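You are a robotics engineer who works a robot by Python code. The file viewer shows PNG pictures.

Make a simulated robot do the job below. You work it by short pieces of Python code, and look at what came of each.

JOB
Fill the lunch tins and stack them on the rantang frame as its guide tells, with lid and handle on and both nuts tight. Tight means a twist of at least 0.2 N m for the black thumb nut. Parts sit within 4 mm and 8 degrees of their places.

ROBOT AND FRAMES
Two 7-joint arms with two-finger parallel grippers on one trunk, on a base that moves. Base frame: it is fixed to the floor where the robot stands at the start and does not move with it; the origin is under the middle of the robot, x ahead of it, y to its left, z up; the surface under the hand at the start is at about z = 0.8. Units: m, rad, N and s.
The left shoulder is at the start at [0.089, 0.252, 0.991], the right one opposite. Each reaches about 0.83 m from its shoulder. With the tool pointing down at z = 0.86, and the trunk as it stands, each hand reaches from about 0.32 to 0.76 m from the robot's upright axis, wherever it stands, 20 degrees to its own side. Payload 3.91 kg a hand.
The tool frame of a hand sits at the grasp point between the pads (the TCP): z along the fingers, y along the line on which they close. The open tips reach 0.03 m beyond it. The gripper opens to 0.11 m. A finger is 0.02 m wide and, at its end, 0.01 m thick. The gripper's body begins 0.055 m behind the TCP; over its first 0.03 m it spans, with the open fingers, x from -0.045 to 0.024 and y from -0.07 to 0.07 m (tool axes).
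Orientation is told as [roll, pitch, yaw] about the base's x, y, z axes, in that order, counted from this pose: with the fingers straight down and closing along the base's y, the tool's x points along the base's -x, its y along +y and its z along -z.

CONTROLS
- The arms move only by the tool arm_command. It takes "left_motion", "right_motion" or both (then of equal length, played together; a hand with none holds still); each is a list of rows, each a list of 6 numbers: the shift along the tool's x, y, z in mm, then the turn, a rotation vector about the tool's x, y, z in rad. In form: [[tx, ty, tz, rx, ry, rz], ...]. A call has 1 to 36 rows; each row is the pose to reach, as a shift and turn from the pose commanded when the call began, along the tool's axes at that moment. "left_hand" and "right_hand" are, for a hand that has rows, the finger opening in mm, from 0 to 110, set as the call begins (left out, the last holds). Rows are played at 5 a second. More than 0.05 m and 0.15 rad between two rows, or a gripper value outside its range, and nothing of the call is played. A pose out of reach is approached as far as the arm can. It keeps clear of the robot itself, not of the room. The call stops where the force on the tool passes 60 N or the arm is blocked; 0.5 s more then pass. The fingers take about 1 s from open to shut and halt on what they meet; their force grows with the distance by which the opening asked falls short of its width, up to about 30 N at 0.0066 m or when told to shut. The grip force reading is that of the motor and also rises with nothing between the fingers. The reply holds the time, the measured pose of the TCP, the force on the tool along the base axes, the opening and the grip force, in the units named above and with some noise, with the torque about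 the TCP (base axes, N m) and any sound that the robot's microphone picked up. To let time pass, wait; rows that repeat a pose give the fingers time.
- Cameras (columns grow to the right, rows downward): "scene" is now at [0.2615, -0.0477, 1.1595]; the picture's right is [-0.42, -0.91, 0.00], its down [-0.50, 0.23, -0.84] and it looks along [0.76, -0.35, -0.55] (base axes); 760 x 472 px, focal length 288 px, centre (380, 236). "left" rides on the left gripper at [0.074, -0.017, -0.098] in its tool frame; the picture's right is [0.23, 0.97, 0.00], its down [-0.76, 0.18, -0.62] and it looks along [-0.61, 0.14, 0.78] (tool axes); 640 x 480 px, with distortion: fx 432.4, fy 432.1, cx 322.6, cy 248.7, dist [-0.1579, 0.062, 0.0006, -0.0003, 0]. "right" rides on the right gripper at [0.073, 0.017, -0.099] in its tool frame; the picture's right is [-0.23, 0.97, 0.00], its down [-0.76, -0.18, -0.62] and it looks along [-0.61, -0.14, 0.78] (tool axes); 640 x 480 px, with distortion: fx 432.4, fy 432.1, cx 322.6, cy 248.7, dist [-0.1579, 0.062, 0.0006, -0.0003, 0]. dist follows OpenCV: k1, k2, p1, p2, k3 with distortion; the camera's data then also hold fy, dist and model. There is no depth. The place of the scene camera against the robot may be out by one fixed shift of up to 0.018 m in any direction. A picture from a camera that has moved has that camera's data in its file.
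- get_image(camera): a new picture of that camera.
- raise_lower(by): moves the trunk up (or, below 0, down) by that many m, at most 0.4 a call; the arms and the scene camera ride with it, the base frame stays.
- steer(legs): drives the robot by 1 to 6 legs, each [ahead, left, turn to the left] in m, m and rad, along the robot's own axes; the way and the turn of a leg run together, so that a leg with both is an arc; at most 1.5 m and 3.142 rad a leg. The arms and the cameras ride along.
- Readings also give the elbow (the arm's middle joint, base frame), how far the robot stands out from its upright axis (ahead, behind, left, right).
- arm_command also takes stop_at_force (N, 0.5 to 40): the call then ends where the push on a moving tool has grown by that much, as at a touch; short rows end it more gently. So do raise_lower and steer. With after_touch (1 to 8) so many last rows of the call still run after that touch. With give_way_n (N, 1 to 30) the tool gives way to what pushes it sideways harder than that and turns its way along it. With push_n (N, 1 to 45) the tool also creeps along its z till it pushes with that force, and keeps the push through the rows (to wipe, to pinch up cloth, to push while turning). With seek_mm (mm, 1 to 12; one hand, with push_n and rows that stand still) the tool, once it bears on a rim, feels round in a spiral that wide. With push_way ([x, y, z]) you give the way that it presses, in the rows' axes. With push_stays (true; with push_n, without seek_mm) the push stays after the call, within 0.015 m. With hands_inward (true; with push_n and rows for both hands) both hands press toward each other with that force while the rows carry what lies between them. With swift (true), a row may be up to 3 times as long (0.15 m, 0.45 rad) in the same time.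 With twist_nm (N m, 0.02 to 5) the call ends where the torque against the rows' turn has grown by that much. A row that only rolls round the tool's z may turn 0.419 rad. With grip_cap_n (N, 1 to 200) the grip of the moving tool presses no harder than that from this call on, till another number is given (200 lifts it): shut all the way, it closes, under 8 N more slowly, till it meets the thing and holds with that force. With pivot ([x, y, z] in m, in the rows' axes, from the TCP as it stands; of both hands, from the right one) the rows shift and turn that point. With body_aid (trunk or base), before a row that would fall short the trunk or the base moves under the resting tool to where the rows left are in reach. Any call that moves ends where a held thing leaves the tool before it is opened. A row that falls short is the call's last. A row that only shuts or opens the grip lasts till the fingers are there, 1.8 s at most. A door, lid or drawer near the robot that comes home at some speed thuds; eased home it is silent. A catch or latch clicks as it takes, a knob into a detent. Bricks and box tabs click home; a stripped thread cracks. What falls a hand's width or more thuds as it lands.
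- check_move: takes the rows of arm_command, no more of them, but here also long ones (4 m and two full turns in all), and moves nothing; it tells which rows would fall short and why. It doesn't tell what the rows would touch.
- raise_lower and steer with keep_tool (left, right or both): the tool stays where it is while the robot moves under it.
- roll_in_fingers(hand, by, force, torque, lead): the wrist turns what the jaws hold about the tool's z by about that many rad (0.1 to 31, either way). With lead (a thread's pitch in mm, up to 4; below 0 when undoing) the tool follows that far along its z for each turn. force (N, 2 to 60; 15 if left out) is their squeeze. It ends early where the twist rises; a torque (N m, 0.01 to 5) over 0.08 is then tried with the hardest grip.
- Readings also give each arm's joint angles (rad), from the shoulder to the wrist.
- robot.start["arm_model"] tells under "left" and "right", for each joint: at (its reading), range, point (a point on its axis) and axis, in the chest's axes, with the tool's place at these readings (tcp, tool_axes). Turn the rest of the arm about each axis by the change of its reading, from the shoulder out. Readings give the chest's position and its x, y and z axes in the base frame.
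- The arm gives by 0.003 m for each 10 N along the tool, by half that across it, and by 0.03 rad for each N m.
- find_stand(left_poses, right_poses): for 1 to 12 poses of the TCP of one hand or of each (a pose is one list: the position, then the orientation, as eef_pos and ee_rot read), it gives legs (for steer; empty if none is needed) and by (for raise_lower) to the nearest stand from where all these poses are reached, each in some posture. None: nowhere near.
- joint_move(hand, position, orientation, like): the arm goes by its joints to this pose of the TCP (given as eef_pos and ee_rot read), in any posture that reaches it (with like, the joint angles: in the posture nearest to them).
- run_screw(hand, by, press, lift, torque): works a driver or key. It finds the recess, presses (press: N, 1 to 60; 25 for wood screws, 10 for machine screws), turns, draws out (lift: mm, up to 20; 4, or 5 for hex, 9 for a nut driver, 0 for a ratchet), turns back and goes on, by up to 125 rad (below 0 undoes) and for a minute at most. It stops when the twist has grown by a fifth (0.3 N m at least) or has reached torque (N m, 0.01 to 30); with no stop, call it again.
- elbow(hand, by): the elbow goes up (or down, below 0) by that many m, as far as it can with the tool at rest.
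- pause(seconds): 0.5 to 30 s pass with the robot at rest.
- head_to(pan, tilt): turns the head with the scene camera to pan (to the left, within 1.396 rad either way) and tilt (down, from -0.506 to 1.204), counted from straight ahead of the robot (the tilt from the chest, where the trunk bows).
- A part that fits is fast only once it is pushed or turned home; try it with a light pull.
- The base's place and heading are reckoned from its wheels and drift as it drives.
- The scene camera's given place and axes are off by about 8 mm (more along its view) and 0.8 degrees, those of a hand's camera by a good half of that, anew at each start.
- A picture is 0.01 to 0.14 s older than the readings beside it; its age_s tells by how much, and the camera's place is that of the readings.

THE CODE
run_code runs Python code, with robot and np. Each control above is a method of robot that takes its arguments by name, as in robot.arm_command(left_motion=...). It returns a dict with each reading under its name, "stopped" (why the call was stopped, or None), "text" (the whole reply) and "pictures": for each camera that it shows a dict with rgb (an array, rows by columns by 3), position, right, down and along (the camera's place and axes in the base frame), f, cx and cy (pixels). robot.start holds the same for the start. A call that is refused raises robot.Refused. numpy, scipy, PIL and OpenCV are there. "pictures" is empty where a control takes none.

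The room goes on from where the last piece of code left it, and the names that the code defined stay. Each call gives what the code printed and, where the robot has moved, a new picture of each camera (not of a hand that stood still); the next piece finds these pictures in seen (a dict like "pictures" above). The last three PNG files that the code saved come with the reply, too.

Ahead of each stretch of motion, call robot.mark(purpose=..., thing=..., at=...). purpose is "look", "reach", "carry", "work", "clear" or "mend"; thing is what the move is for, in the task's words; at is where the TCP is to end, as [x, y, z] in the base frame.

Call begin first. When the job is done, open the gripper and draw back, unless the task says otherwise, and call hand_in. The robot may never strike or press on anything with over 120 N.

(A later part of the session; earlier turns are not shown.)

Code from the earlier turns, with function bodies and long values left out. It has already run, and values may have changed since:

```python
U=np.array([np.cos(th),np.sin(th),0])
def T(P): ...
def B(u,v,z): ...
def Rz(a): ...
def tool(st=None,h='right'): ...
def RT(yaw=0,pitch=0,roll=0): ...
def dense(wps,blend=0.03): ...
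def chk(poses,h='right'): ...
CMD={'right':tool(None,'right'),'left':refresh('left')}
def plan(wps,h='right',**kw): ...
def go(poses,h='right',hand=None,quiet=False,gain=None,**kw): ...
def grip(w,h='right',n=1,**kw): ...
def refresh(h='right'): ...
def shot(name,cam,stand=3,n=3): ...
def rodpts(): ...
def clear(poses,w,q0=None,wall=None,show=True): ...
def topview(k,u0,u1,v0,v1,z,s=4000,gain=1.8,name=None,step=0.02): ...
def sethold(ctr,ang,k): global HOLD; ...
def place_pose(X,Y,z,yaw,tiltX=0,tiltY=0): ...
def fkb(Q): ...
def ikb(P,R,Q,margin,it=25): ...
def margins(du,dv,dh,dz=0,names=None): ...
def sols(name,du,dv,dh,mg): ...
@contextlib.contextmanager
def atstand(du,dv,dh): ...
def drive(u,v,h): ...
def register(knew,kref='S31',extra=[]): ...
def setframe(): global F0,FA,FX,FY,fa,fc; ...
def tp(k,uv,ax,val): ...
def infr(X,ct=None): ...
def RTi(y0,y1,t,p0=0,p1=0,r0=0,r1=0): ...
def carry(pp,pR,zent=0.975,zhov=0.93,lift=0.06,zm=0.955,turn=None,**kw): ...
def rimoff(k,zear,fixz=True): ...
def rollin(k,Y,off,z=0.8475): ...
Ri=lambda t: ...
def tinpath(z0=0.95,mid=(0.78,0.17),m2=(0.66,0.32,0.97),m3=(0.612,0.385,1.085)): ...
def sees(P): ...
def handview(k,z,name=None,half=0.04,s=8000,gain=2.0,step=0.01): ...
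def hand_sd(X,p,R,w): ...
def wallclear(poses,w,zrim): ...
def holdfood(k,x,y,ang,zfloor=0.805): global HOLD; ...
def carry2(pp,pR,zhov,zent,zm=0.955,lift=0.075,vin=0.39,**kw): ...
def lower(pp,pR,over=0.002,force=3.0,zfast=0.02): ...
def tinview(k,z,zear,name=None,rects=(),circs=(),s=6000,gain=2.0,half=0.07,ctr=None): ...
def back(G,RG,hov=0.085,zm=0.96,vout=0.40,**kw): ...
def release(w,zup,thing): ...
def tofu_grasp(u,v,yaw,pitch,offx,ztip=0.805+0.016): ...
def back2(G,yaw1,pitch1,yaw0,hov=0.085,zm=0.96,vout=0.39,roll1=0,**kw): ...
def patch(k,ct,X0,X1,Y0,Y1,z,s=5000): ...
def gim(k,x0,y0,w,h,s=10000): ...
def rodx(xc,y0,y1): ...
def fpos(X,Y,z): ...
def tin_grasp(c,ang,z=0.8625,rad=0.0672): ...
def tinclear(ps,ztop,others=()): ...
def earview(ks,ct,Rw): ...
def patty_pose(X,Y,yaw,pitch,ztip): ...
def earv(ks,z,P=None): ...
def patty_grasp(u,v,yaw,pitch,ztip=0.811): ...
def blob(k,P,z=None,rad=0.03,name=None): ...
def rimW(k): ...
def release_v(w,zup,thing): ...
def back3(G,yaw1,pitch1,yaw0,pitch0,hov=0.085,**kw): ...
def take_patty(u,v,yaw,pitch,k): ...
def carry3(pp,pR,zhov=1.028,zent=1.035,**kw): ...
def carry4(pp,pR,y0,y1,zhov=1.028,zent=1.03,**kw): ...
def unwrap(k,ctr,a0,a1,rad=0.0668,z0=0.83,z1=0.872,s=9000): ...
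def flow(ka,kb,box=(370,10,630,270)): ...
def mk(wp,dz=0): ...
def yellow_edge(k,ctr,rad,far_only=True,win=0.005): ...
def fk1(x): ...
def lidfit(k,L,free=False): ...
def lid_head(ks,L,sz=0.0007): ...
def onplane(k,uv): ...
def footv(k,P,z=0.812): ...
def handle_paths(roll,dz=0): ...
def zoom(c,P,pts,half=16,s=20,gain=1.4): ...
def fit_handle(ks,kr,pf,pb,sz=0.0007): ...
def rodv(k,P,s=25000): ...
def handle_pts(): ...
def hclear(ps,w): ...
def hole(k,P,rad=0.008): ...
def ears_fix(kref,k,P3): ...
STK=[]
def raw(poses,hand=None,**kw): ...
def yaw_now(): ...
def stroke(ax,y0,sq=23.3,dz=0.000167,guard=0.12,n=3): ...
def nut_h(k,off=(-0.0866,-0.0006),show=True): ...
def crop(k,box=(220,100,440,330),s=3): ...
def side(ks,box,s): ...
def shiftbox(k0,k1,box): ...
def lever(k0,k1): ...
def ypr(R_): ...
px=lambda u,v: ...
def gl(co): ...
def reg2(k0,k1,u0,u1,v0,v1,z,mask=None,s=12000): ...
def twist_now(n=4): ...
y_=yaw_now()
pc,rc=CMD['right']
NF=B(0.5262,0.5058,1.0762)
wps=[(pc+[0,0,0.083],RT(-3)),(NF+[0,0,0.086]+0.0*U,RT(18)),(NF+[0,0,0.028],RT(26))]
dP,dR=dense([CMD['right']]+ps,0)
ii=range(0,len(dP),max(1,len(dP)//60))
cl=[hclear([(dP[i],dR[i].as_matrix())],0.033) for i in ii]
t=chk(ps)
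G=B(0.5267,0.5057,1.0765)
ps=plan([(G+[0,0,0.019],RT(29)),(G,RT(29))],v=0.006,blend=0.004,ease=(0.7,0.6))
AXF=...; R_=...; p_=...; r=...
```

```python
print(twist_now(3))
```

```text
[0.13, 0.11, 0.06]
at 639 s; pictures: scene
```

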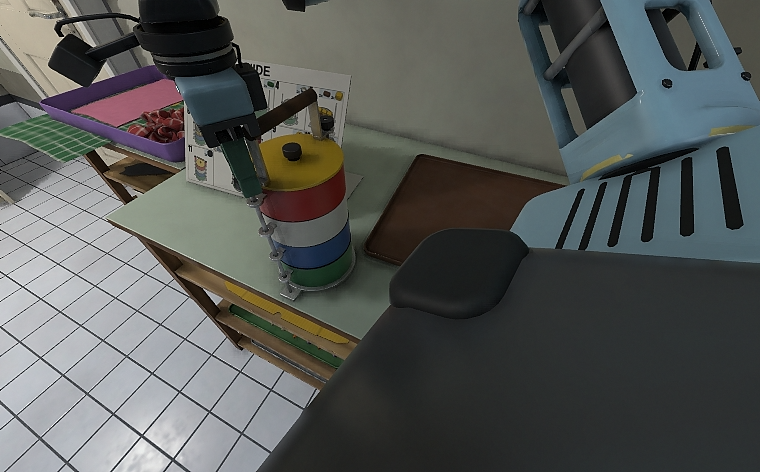

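```python
for i in range(3):
    r=stroke(AXF,-1,sq=19,n=8,dz=0.00012,guard=0.42)
    if r['stopped'] or r['right_ft_torque'][2]>0.36: break
print(r['text'].split('\n')[-2:])
refresh(); shot('R154','right',4); shot('S154','scene',4,4)
side(['R153','R154'],(220,60,440,330),3).save('cmp.png')
side(['S152','S154'],(230,75,360,305),5).save('cmp2.png')
```

```text
1 None t 644.1 Mz 0.31 F [1.2, -0.8, 1.5] ff 29.3 w 0.0254 z 1.076 yaw -30.3 []
2 stopped in row 9 (right hand): the torque grew by the amount asked; the commanded pose is now the measured one t 648.9 Mz -0.35 F [0.3, -0.4, -0.4] ff 29.0 w 0.0254 z 1.0762 yaw -20.1 []
['stops so far: 1, the hardest at 64 N', 'stopped in row 9 (right hand): the torque grew by the amount asked; the commanded pose is now the measured one']
at 649 s; pictures: scene, right, cmp.png, cmp2.png
```

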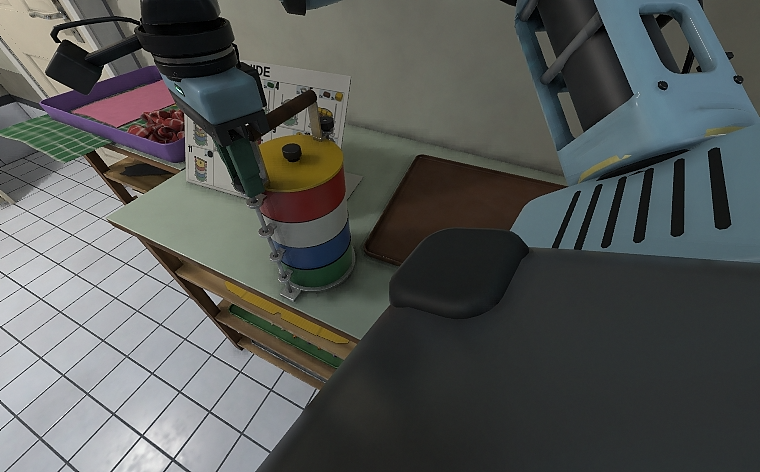

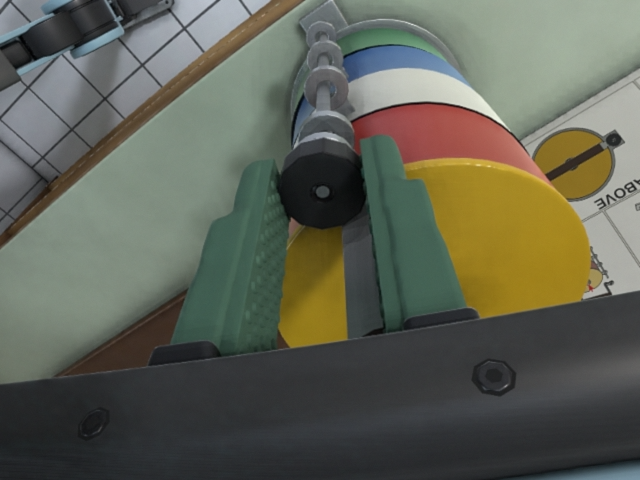

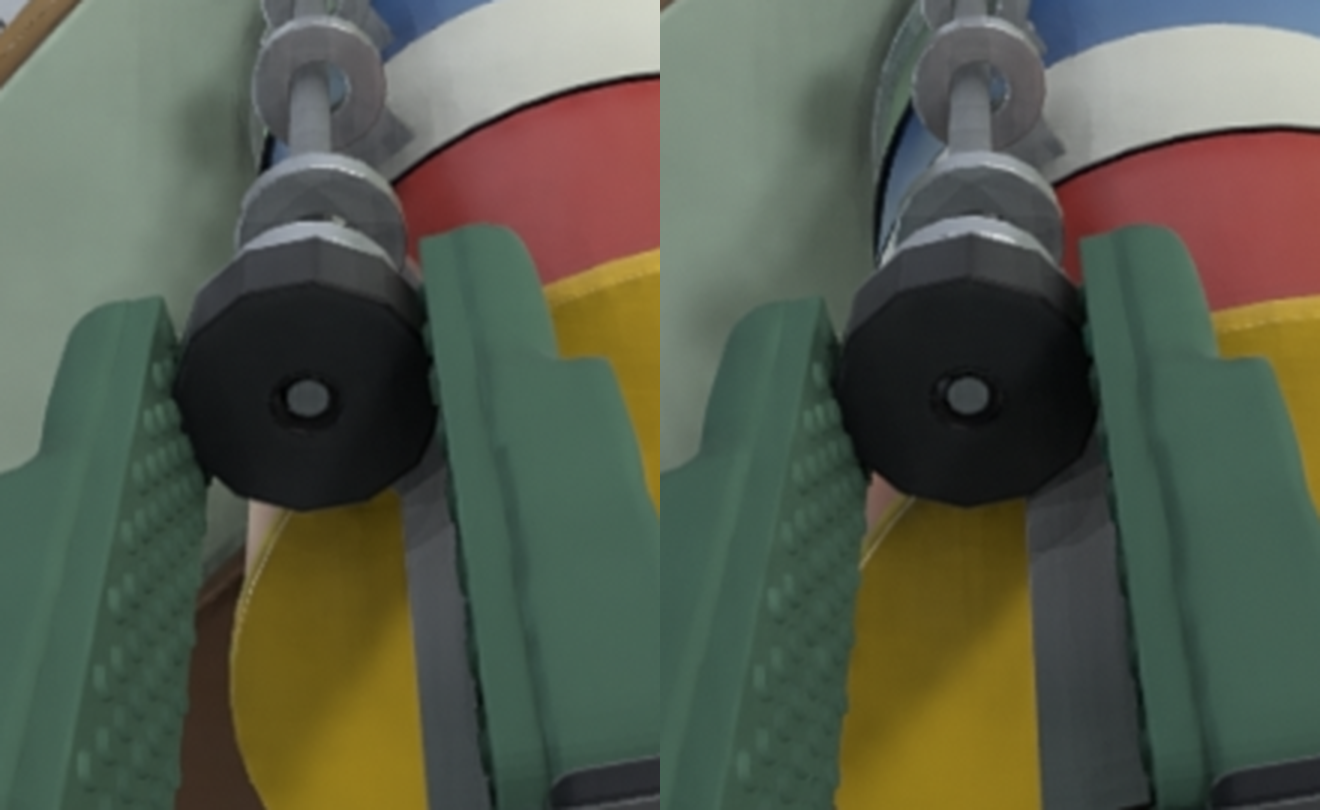

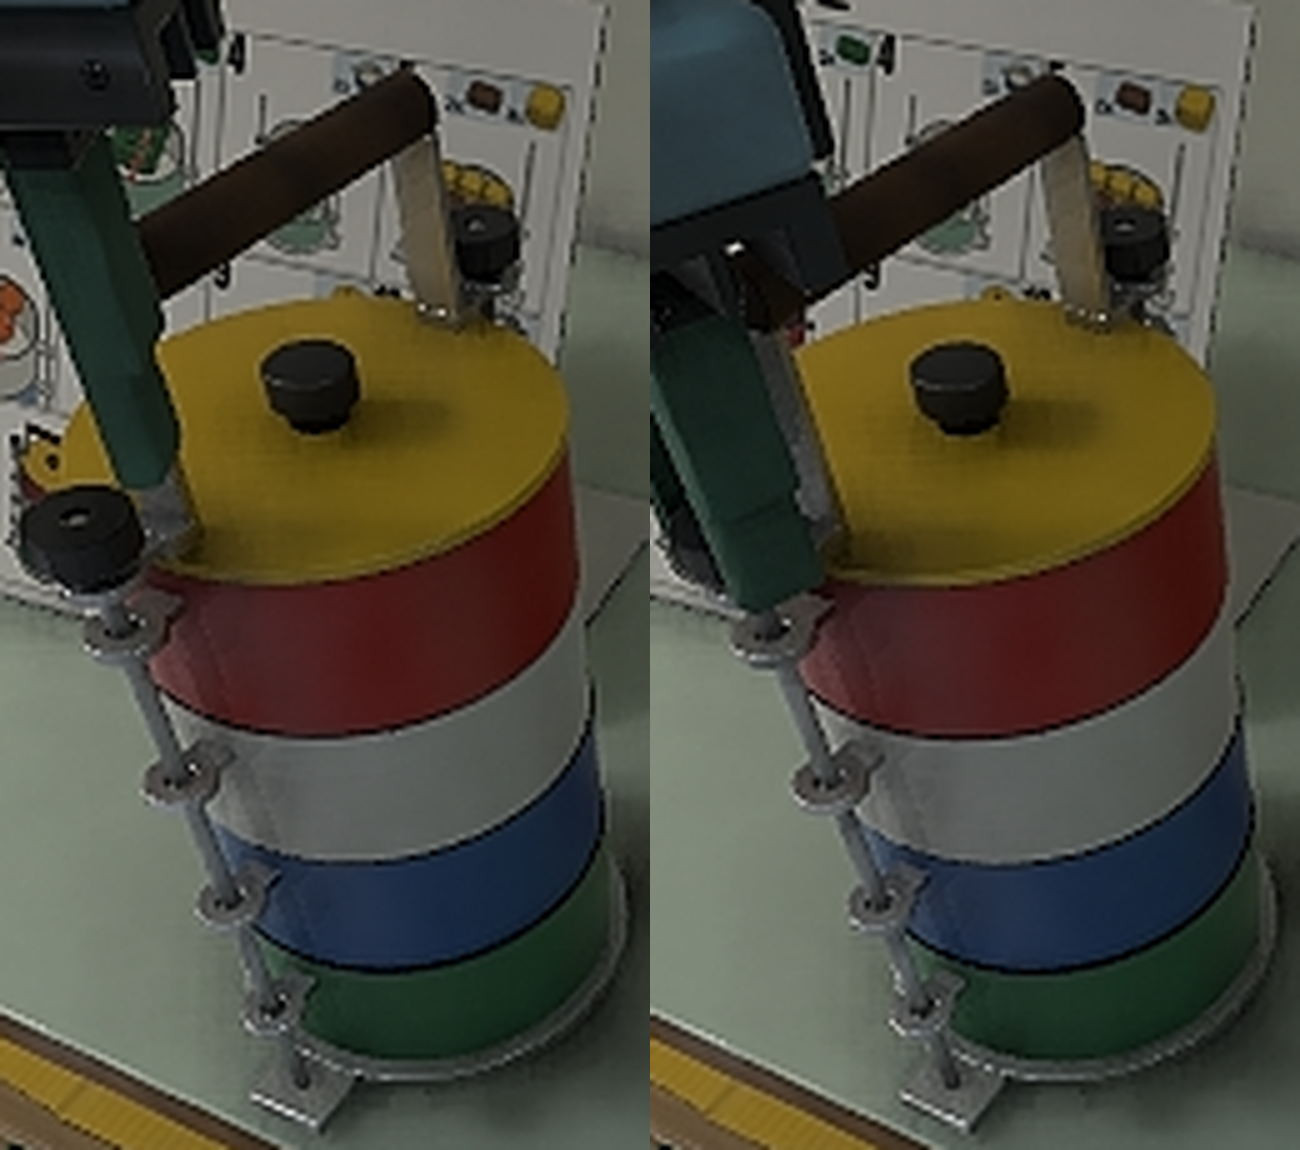

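```python
p_,R_=refresh(); CMD['right']=(p_,R_); y_=yaw_now(); print(T(p_),y_)
ps=[(p_,Rz(np.radians(-10*i/6))@R_) for i in range(1,7)]; ps+=[ps[-1]]*2
r=raw(ps,twist_nm=0.88)
print(r['stopped'],r['right_ft_torque'],r['right_force'],r['right_grip_width'],yaw_now(),r['text'].split('\n')[-1])
print(twist_now(2))
```

```text
[0.5259 0.5051 1.0766] -20.09228825174122
None [0.05, -0.08, 0.38] [0.2, -0.2, -0.1] 0.0254 -28.513187608627312 stops so far: 1, the hardest at 64 N
[0.13, 0.3]
at 652 s; pictures: scene, right
```

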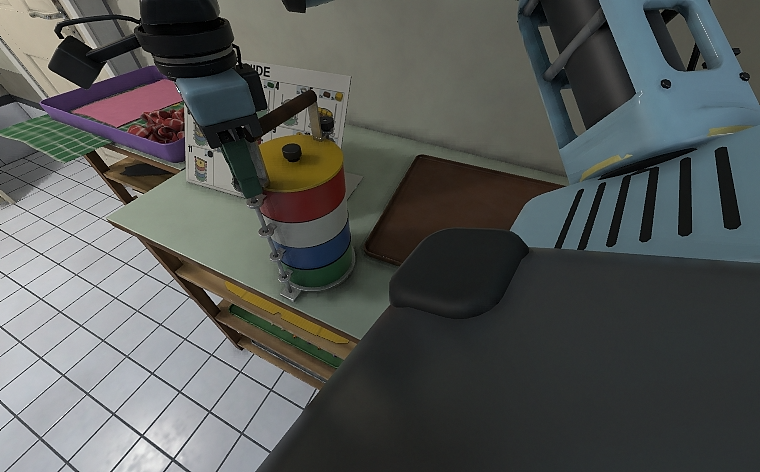

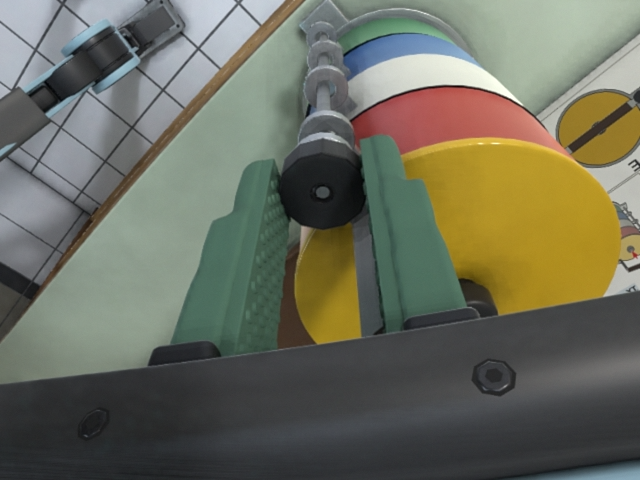

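```python
pc,rc=CMD['right']
A1=(pc+[0,0,0.045]-0.006*U,RT(-16)); A2=(B(0.512,0.455,1.125),RT(-10)); END=(B(0.60,0.31,1.10),RT(-8))
ps1=[CMD['right']]*2+plan([A1,A2],v=0.035,ease=(0.35,0.5))
ps2=plan([END],v=0.04,start=A2,ease=(0.5,0.25))
dP,dR=dense(ps1,0); ii=range(0,len(dP),max(1,len(dP)//40)); c1=min(hclear([(dP[i],dR[i].as_matrix())],0.033)['finger'] for i in ii)
c2=hclear([A2]+ps2,0.08); t=chk(ps1+ps2); print(c1,c2,t); clear(ps1+ps2,0.05)
if t.startswith('every') and c1>4 and c2['finger']>10:
    robot.mark(purpose='clear',thing='first thumb nut',at=[float(x) for x in END[0]])
    r=go(ps1,hand=33,quiet=True); print(r['stopped'],r['right_grip_width'])
    if not r['stopped']: r=go(plan([END],v=0.04,ease=(0.5,0.25)),hand=80)
    shot('R155','right',4,4); shot('S155','scene',4,8)
    side(['S138','S155'],(225,75,365,305),5).save('cmp2.png')
```

```text
5.6 {'body': 66.8, 'finger': 14.0, 'flange': 115.7, 'camera': 136.3, 'bracket': 150.0, 'stated': 65.1} every row is in reach
{'body': 71.2, 'finger': 21.4, 'flange': 116.2, 'camera': 138.6, 'bracket': 139.3, 'stated': 71.2, 'wrist': 171.2, 'neck': 162.0, 'bulb': 168.6} q [-0.03  1.8   1.18  2.37  2.18 -1.84  2.6 ] elbow [0.811 0.107 1.193] joint margin 0.13 ik err 0.0002
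None 0.0332
stopped: None | t 655.8 F [0.4 0.6 0.1] M [-0.01  0.   -0.02] w 0.0807 ff 0.1 | q [-0.009, 1.806, 1.159, 2.361, 2.18, -1.838, 2.581] elbow [0.813 0.106 1.194]
  T [0.6021 0.3116 1.0994] err mm [ 2.1  1.6 -0.6] deg [-0.16 -0.04  0.34] rows 7 read-cam [ 0.1  0.2 -0.6] chest z 1.1171
   ['stops so far: 1, the hardest at 64 N']
at 656 s; pictures: scene, right, cmp2.png
```

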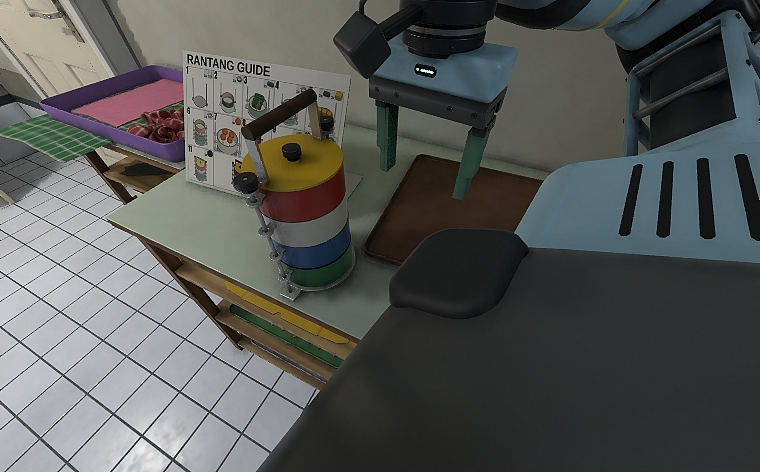

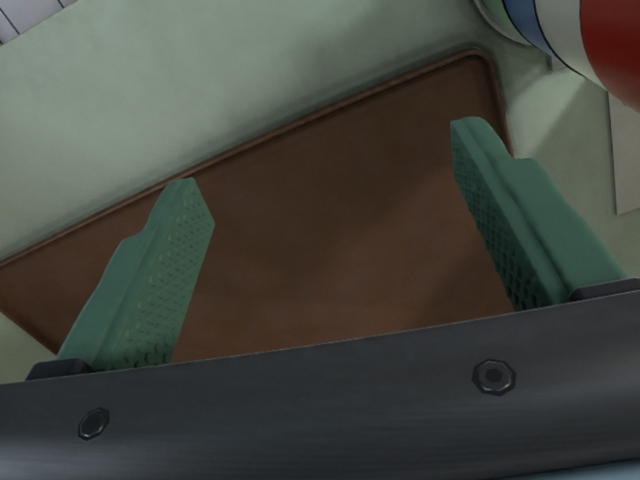

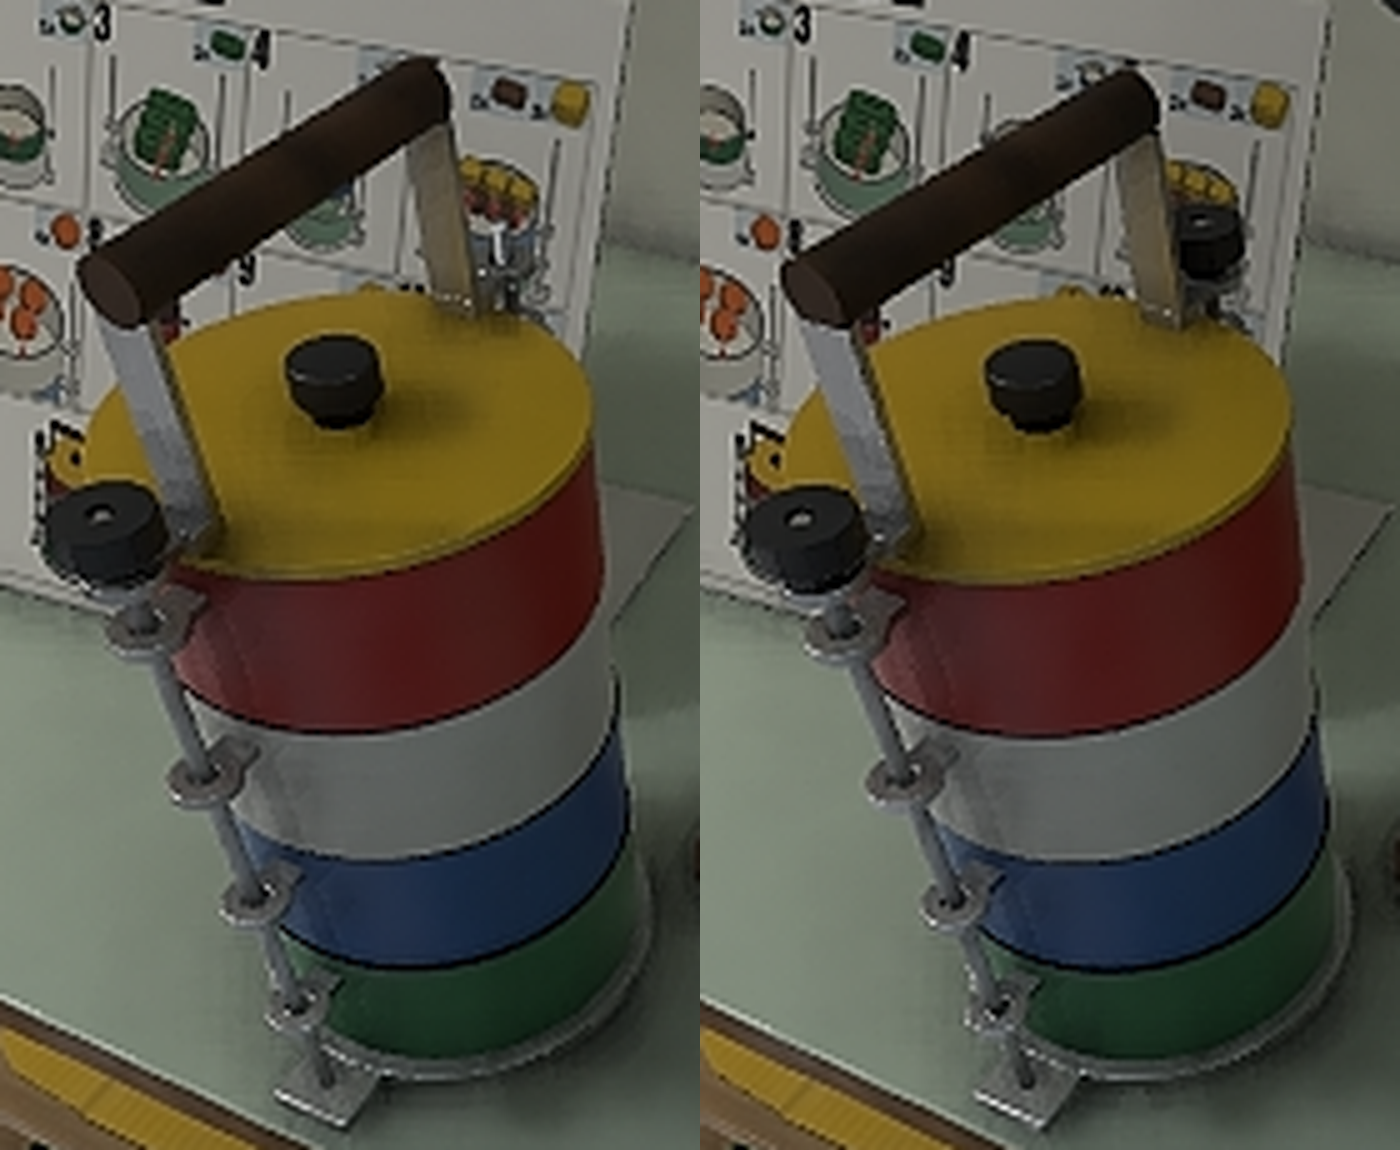

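```python
boxes={'guide(ref)':(190,55,250,100),'tray(ref)':(368,225,395,262),'frame foot':(277,282,305,302),'green ear':(274,268,294,283),'blue ear':(266,246,287,262),'white ear':(257,222,279,238),'red ear':(244,192,267,209),'lid knob':(279,140,304,164),'bar front':(238,120,258,143),'front nut':(233,170,259,192)}
for nm,bx in boxes.items(): print(nm,shiftbox('S138','S155',bx).round(2))
import os,glob
print([f_ for f_ in glob.glob('*.png') if 'guid' in f_.lower() or f_.lower().startswith('g')][:30])
crop('S155',(180,45,360,200),7).save('cmp.png')
```

```text
guide(ref) [0.01 0.37]
tray(ref) [-0.03  0.05]
frame foot [0.01 0.14]
green ear [-0.01  0.07]
blue ear [-0.05  0.07]
white ear [-0.    0.03]
red ear [0.02 0.43]
lid knob [-0.06  0.81]
bar front [0.12 0.34]
front nut [-0.01  0.48]
[]
at 656 s; pictures: cmp.png
```

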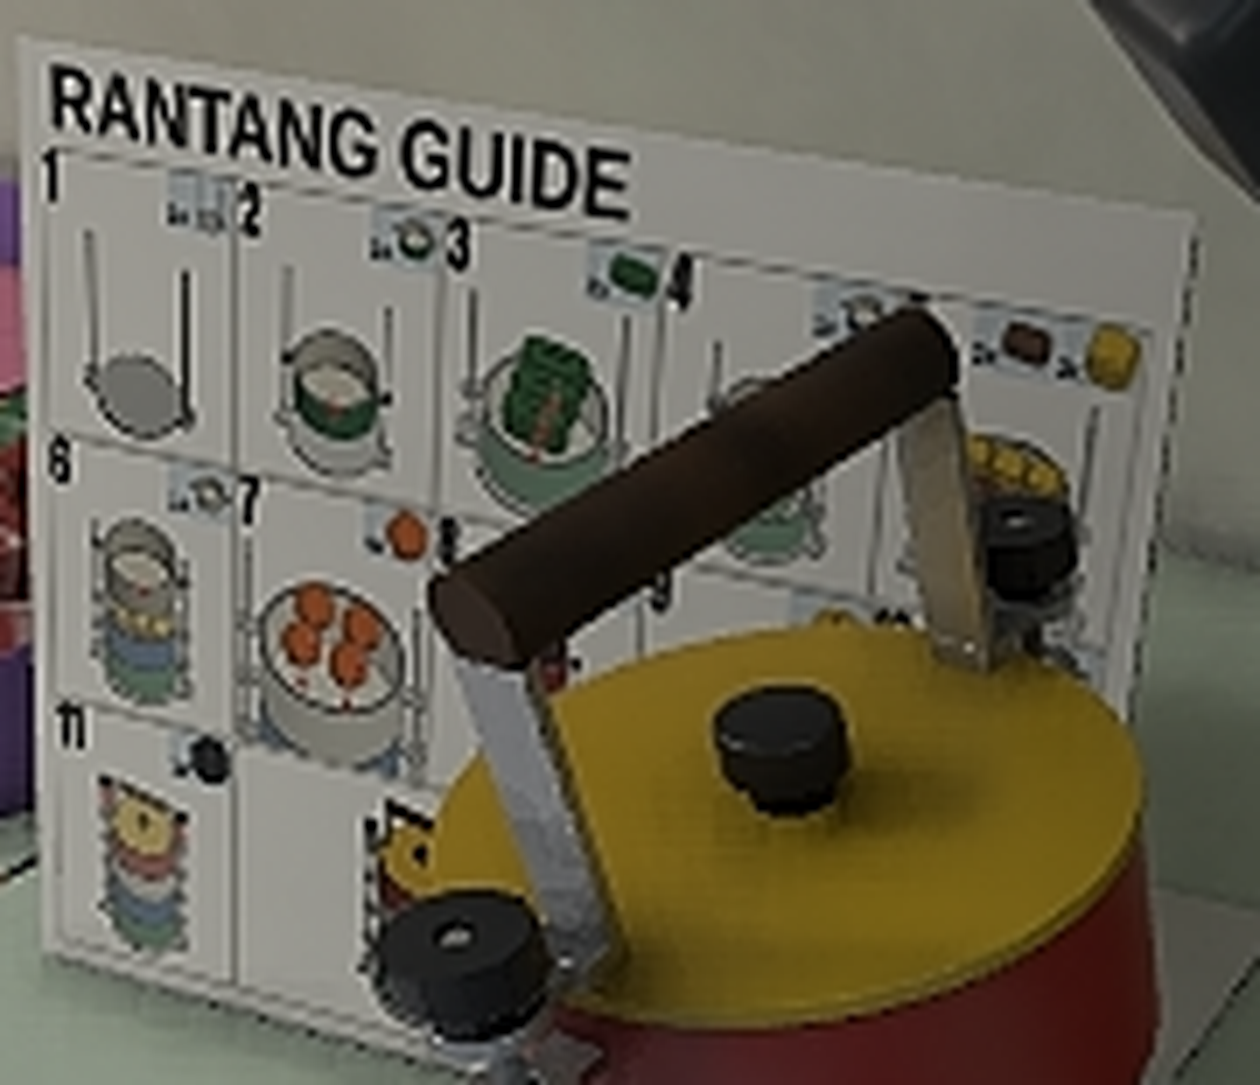

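Request:
hand_in()

```text
Handed in.
```

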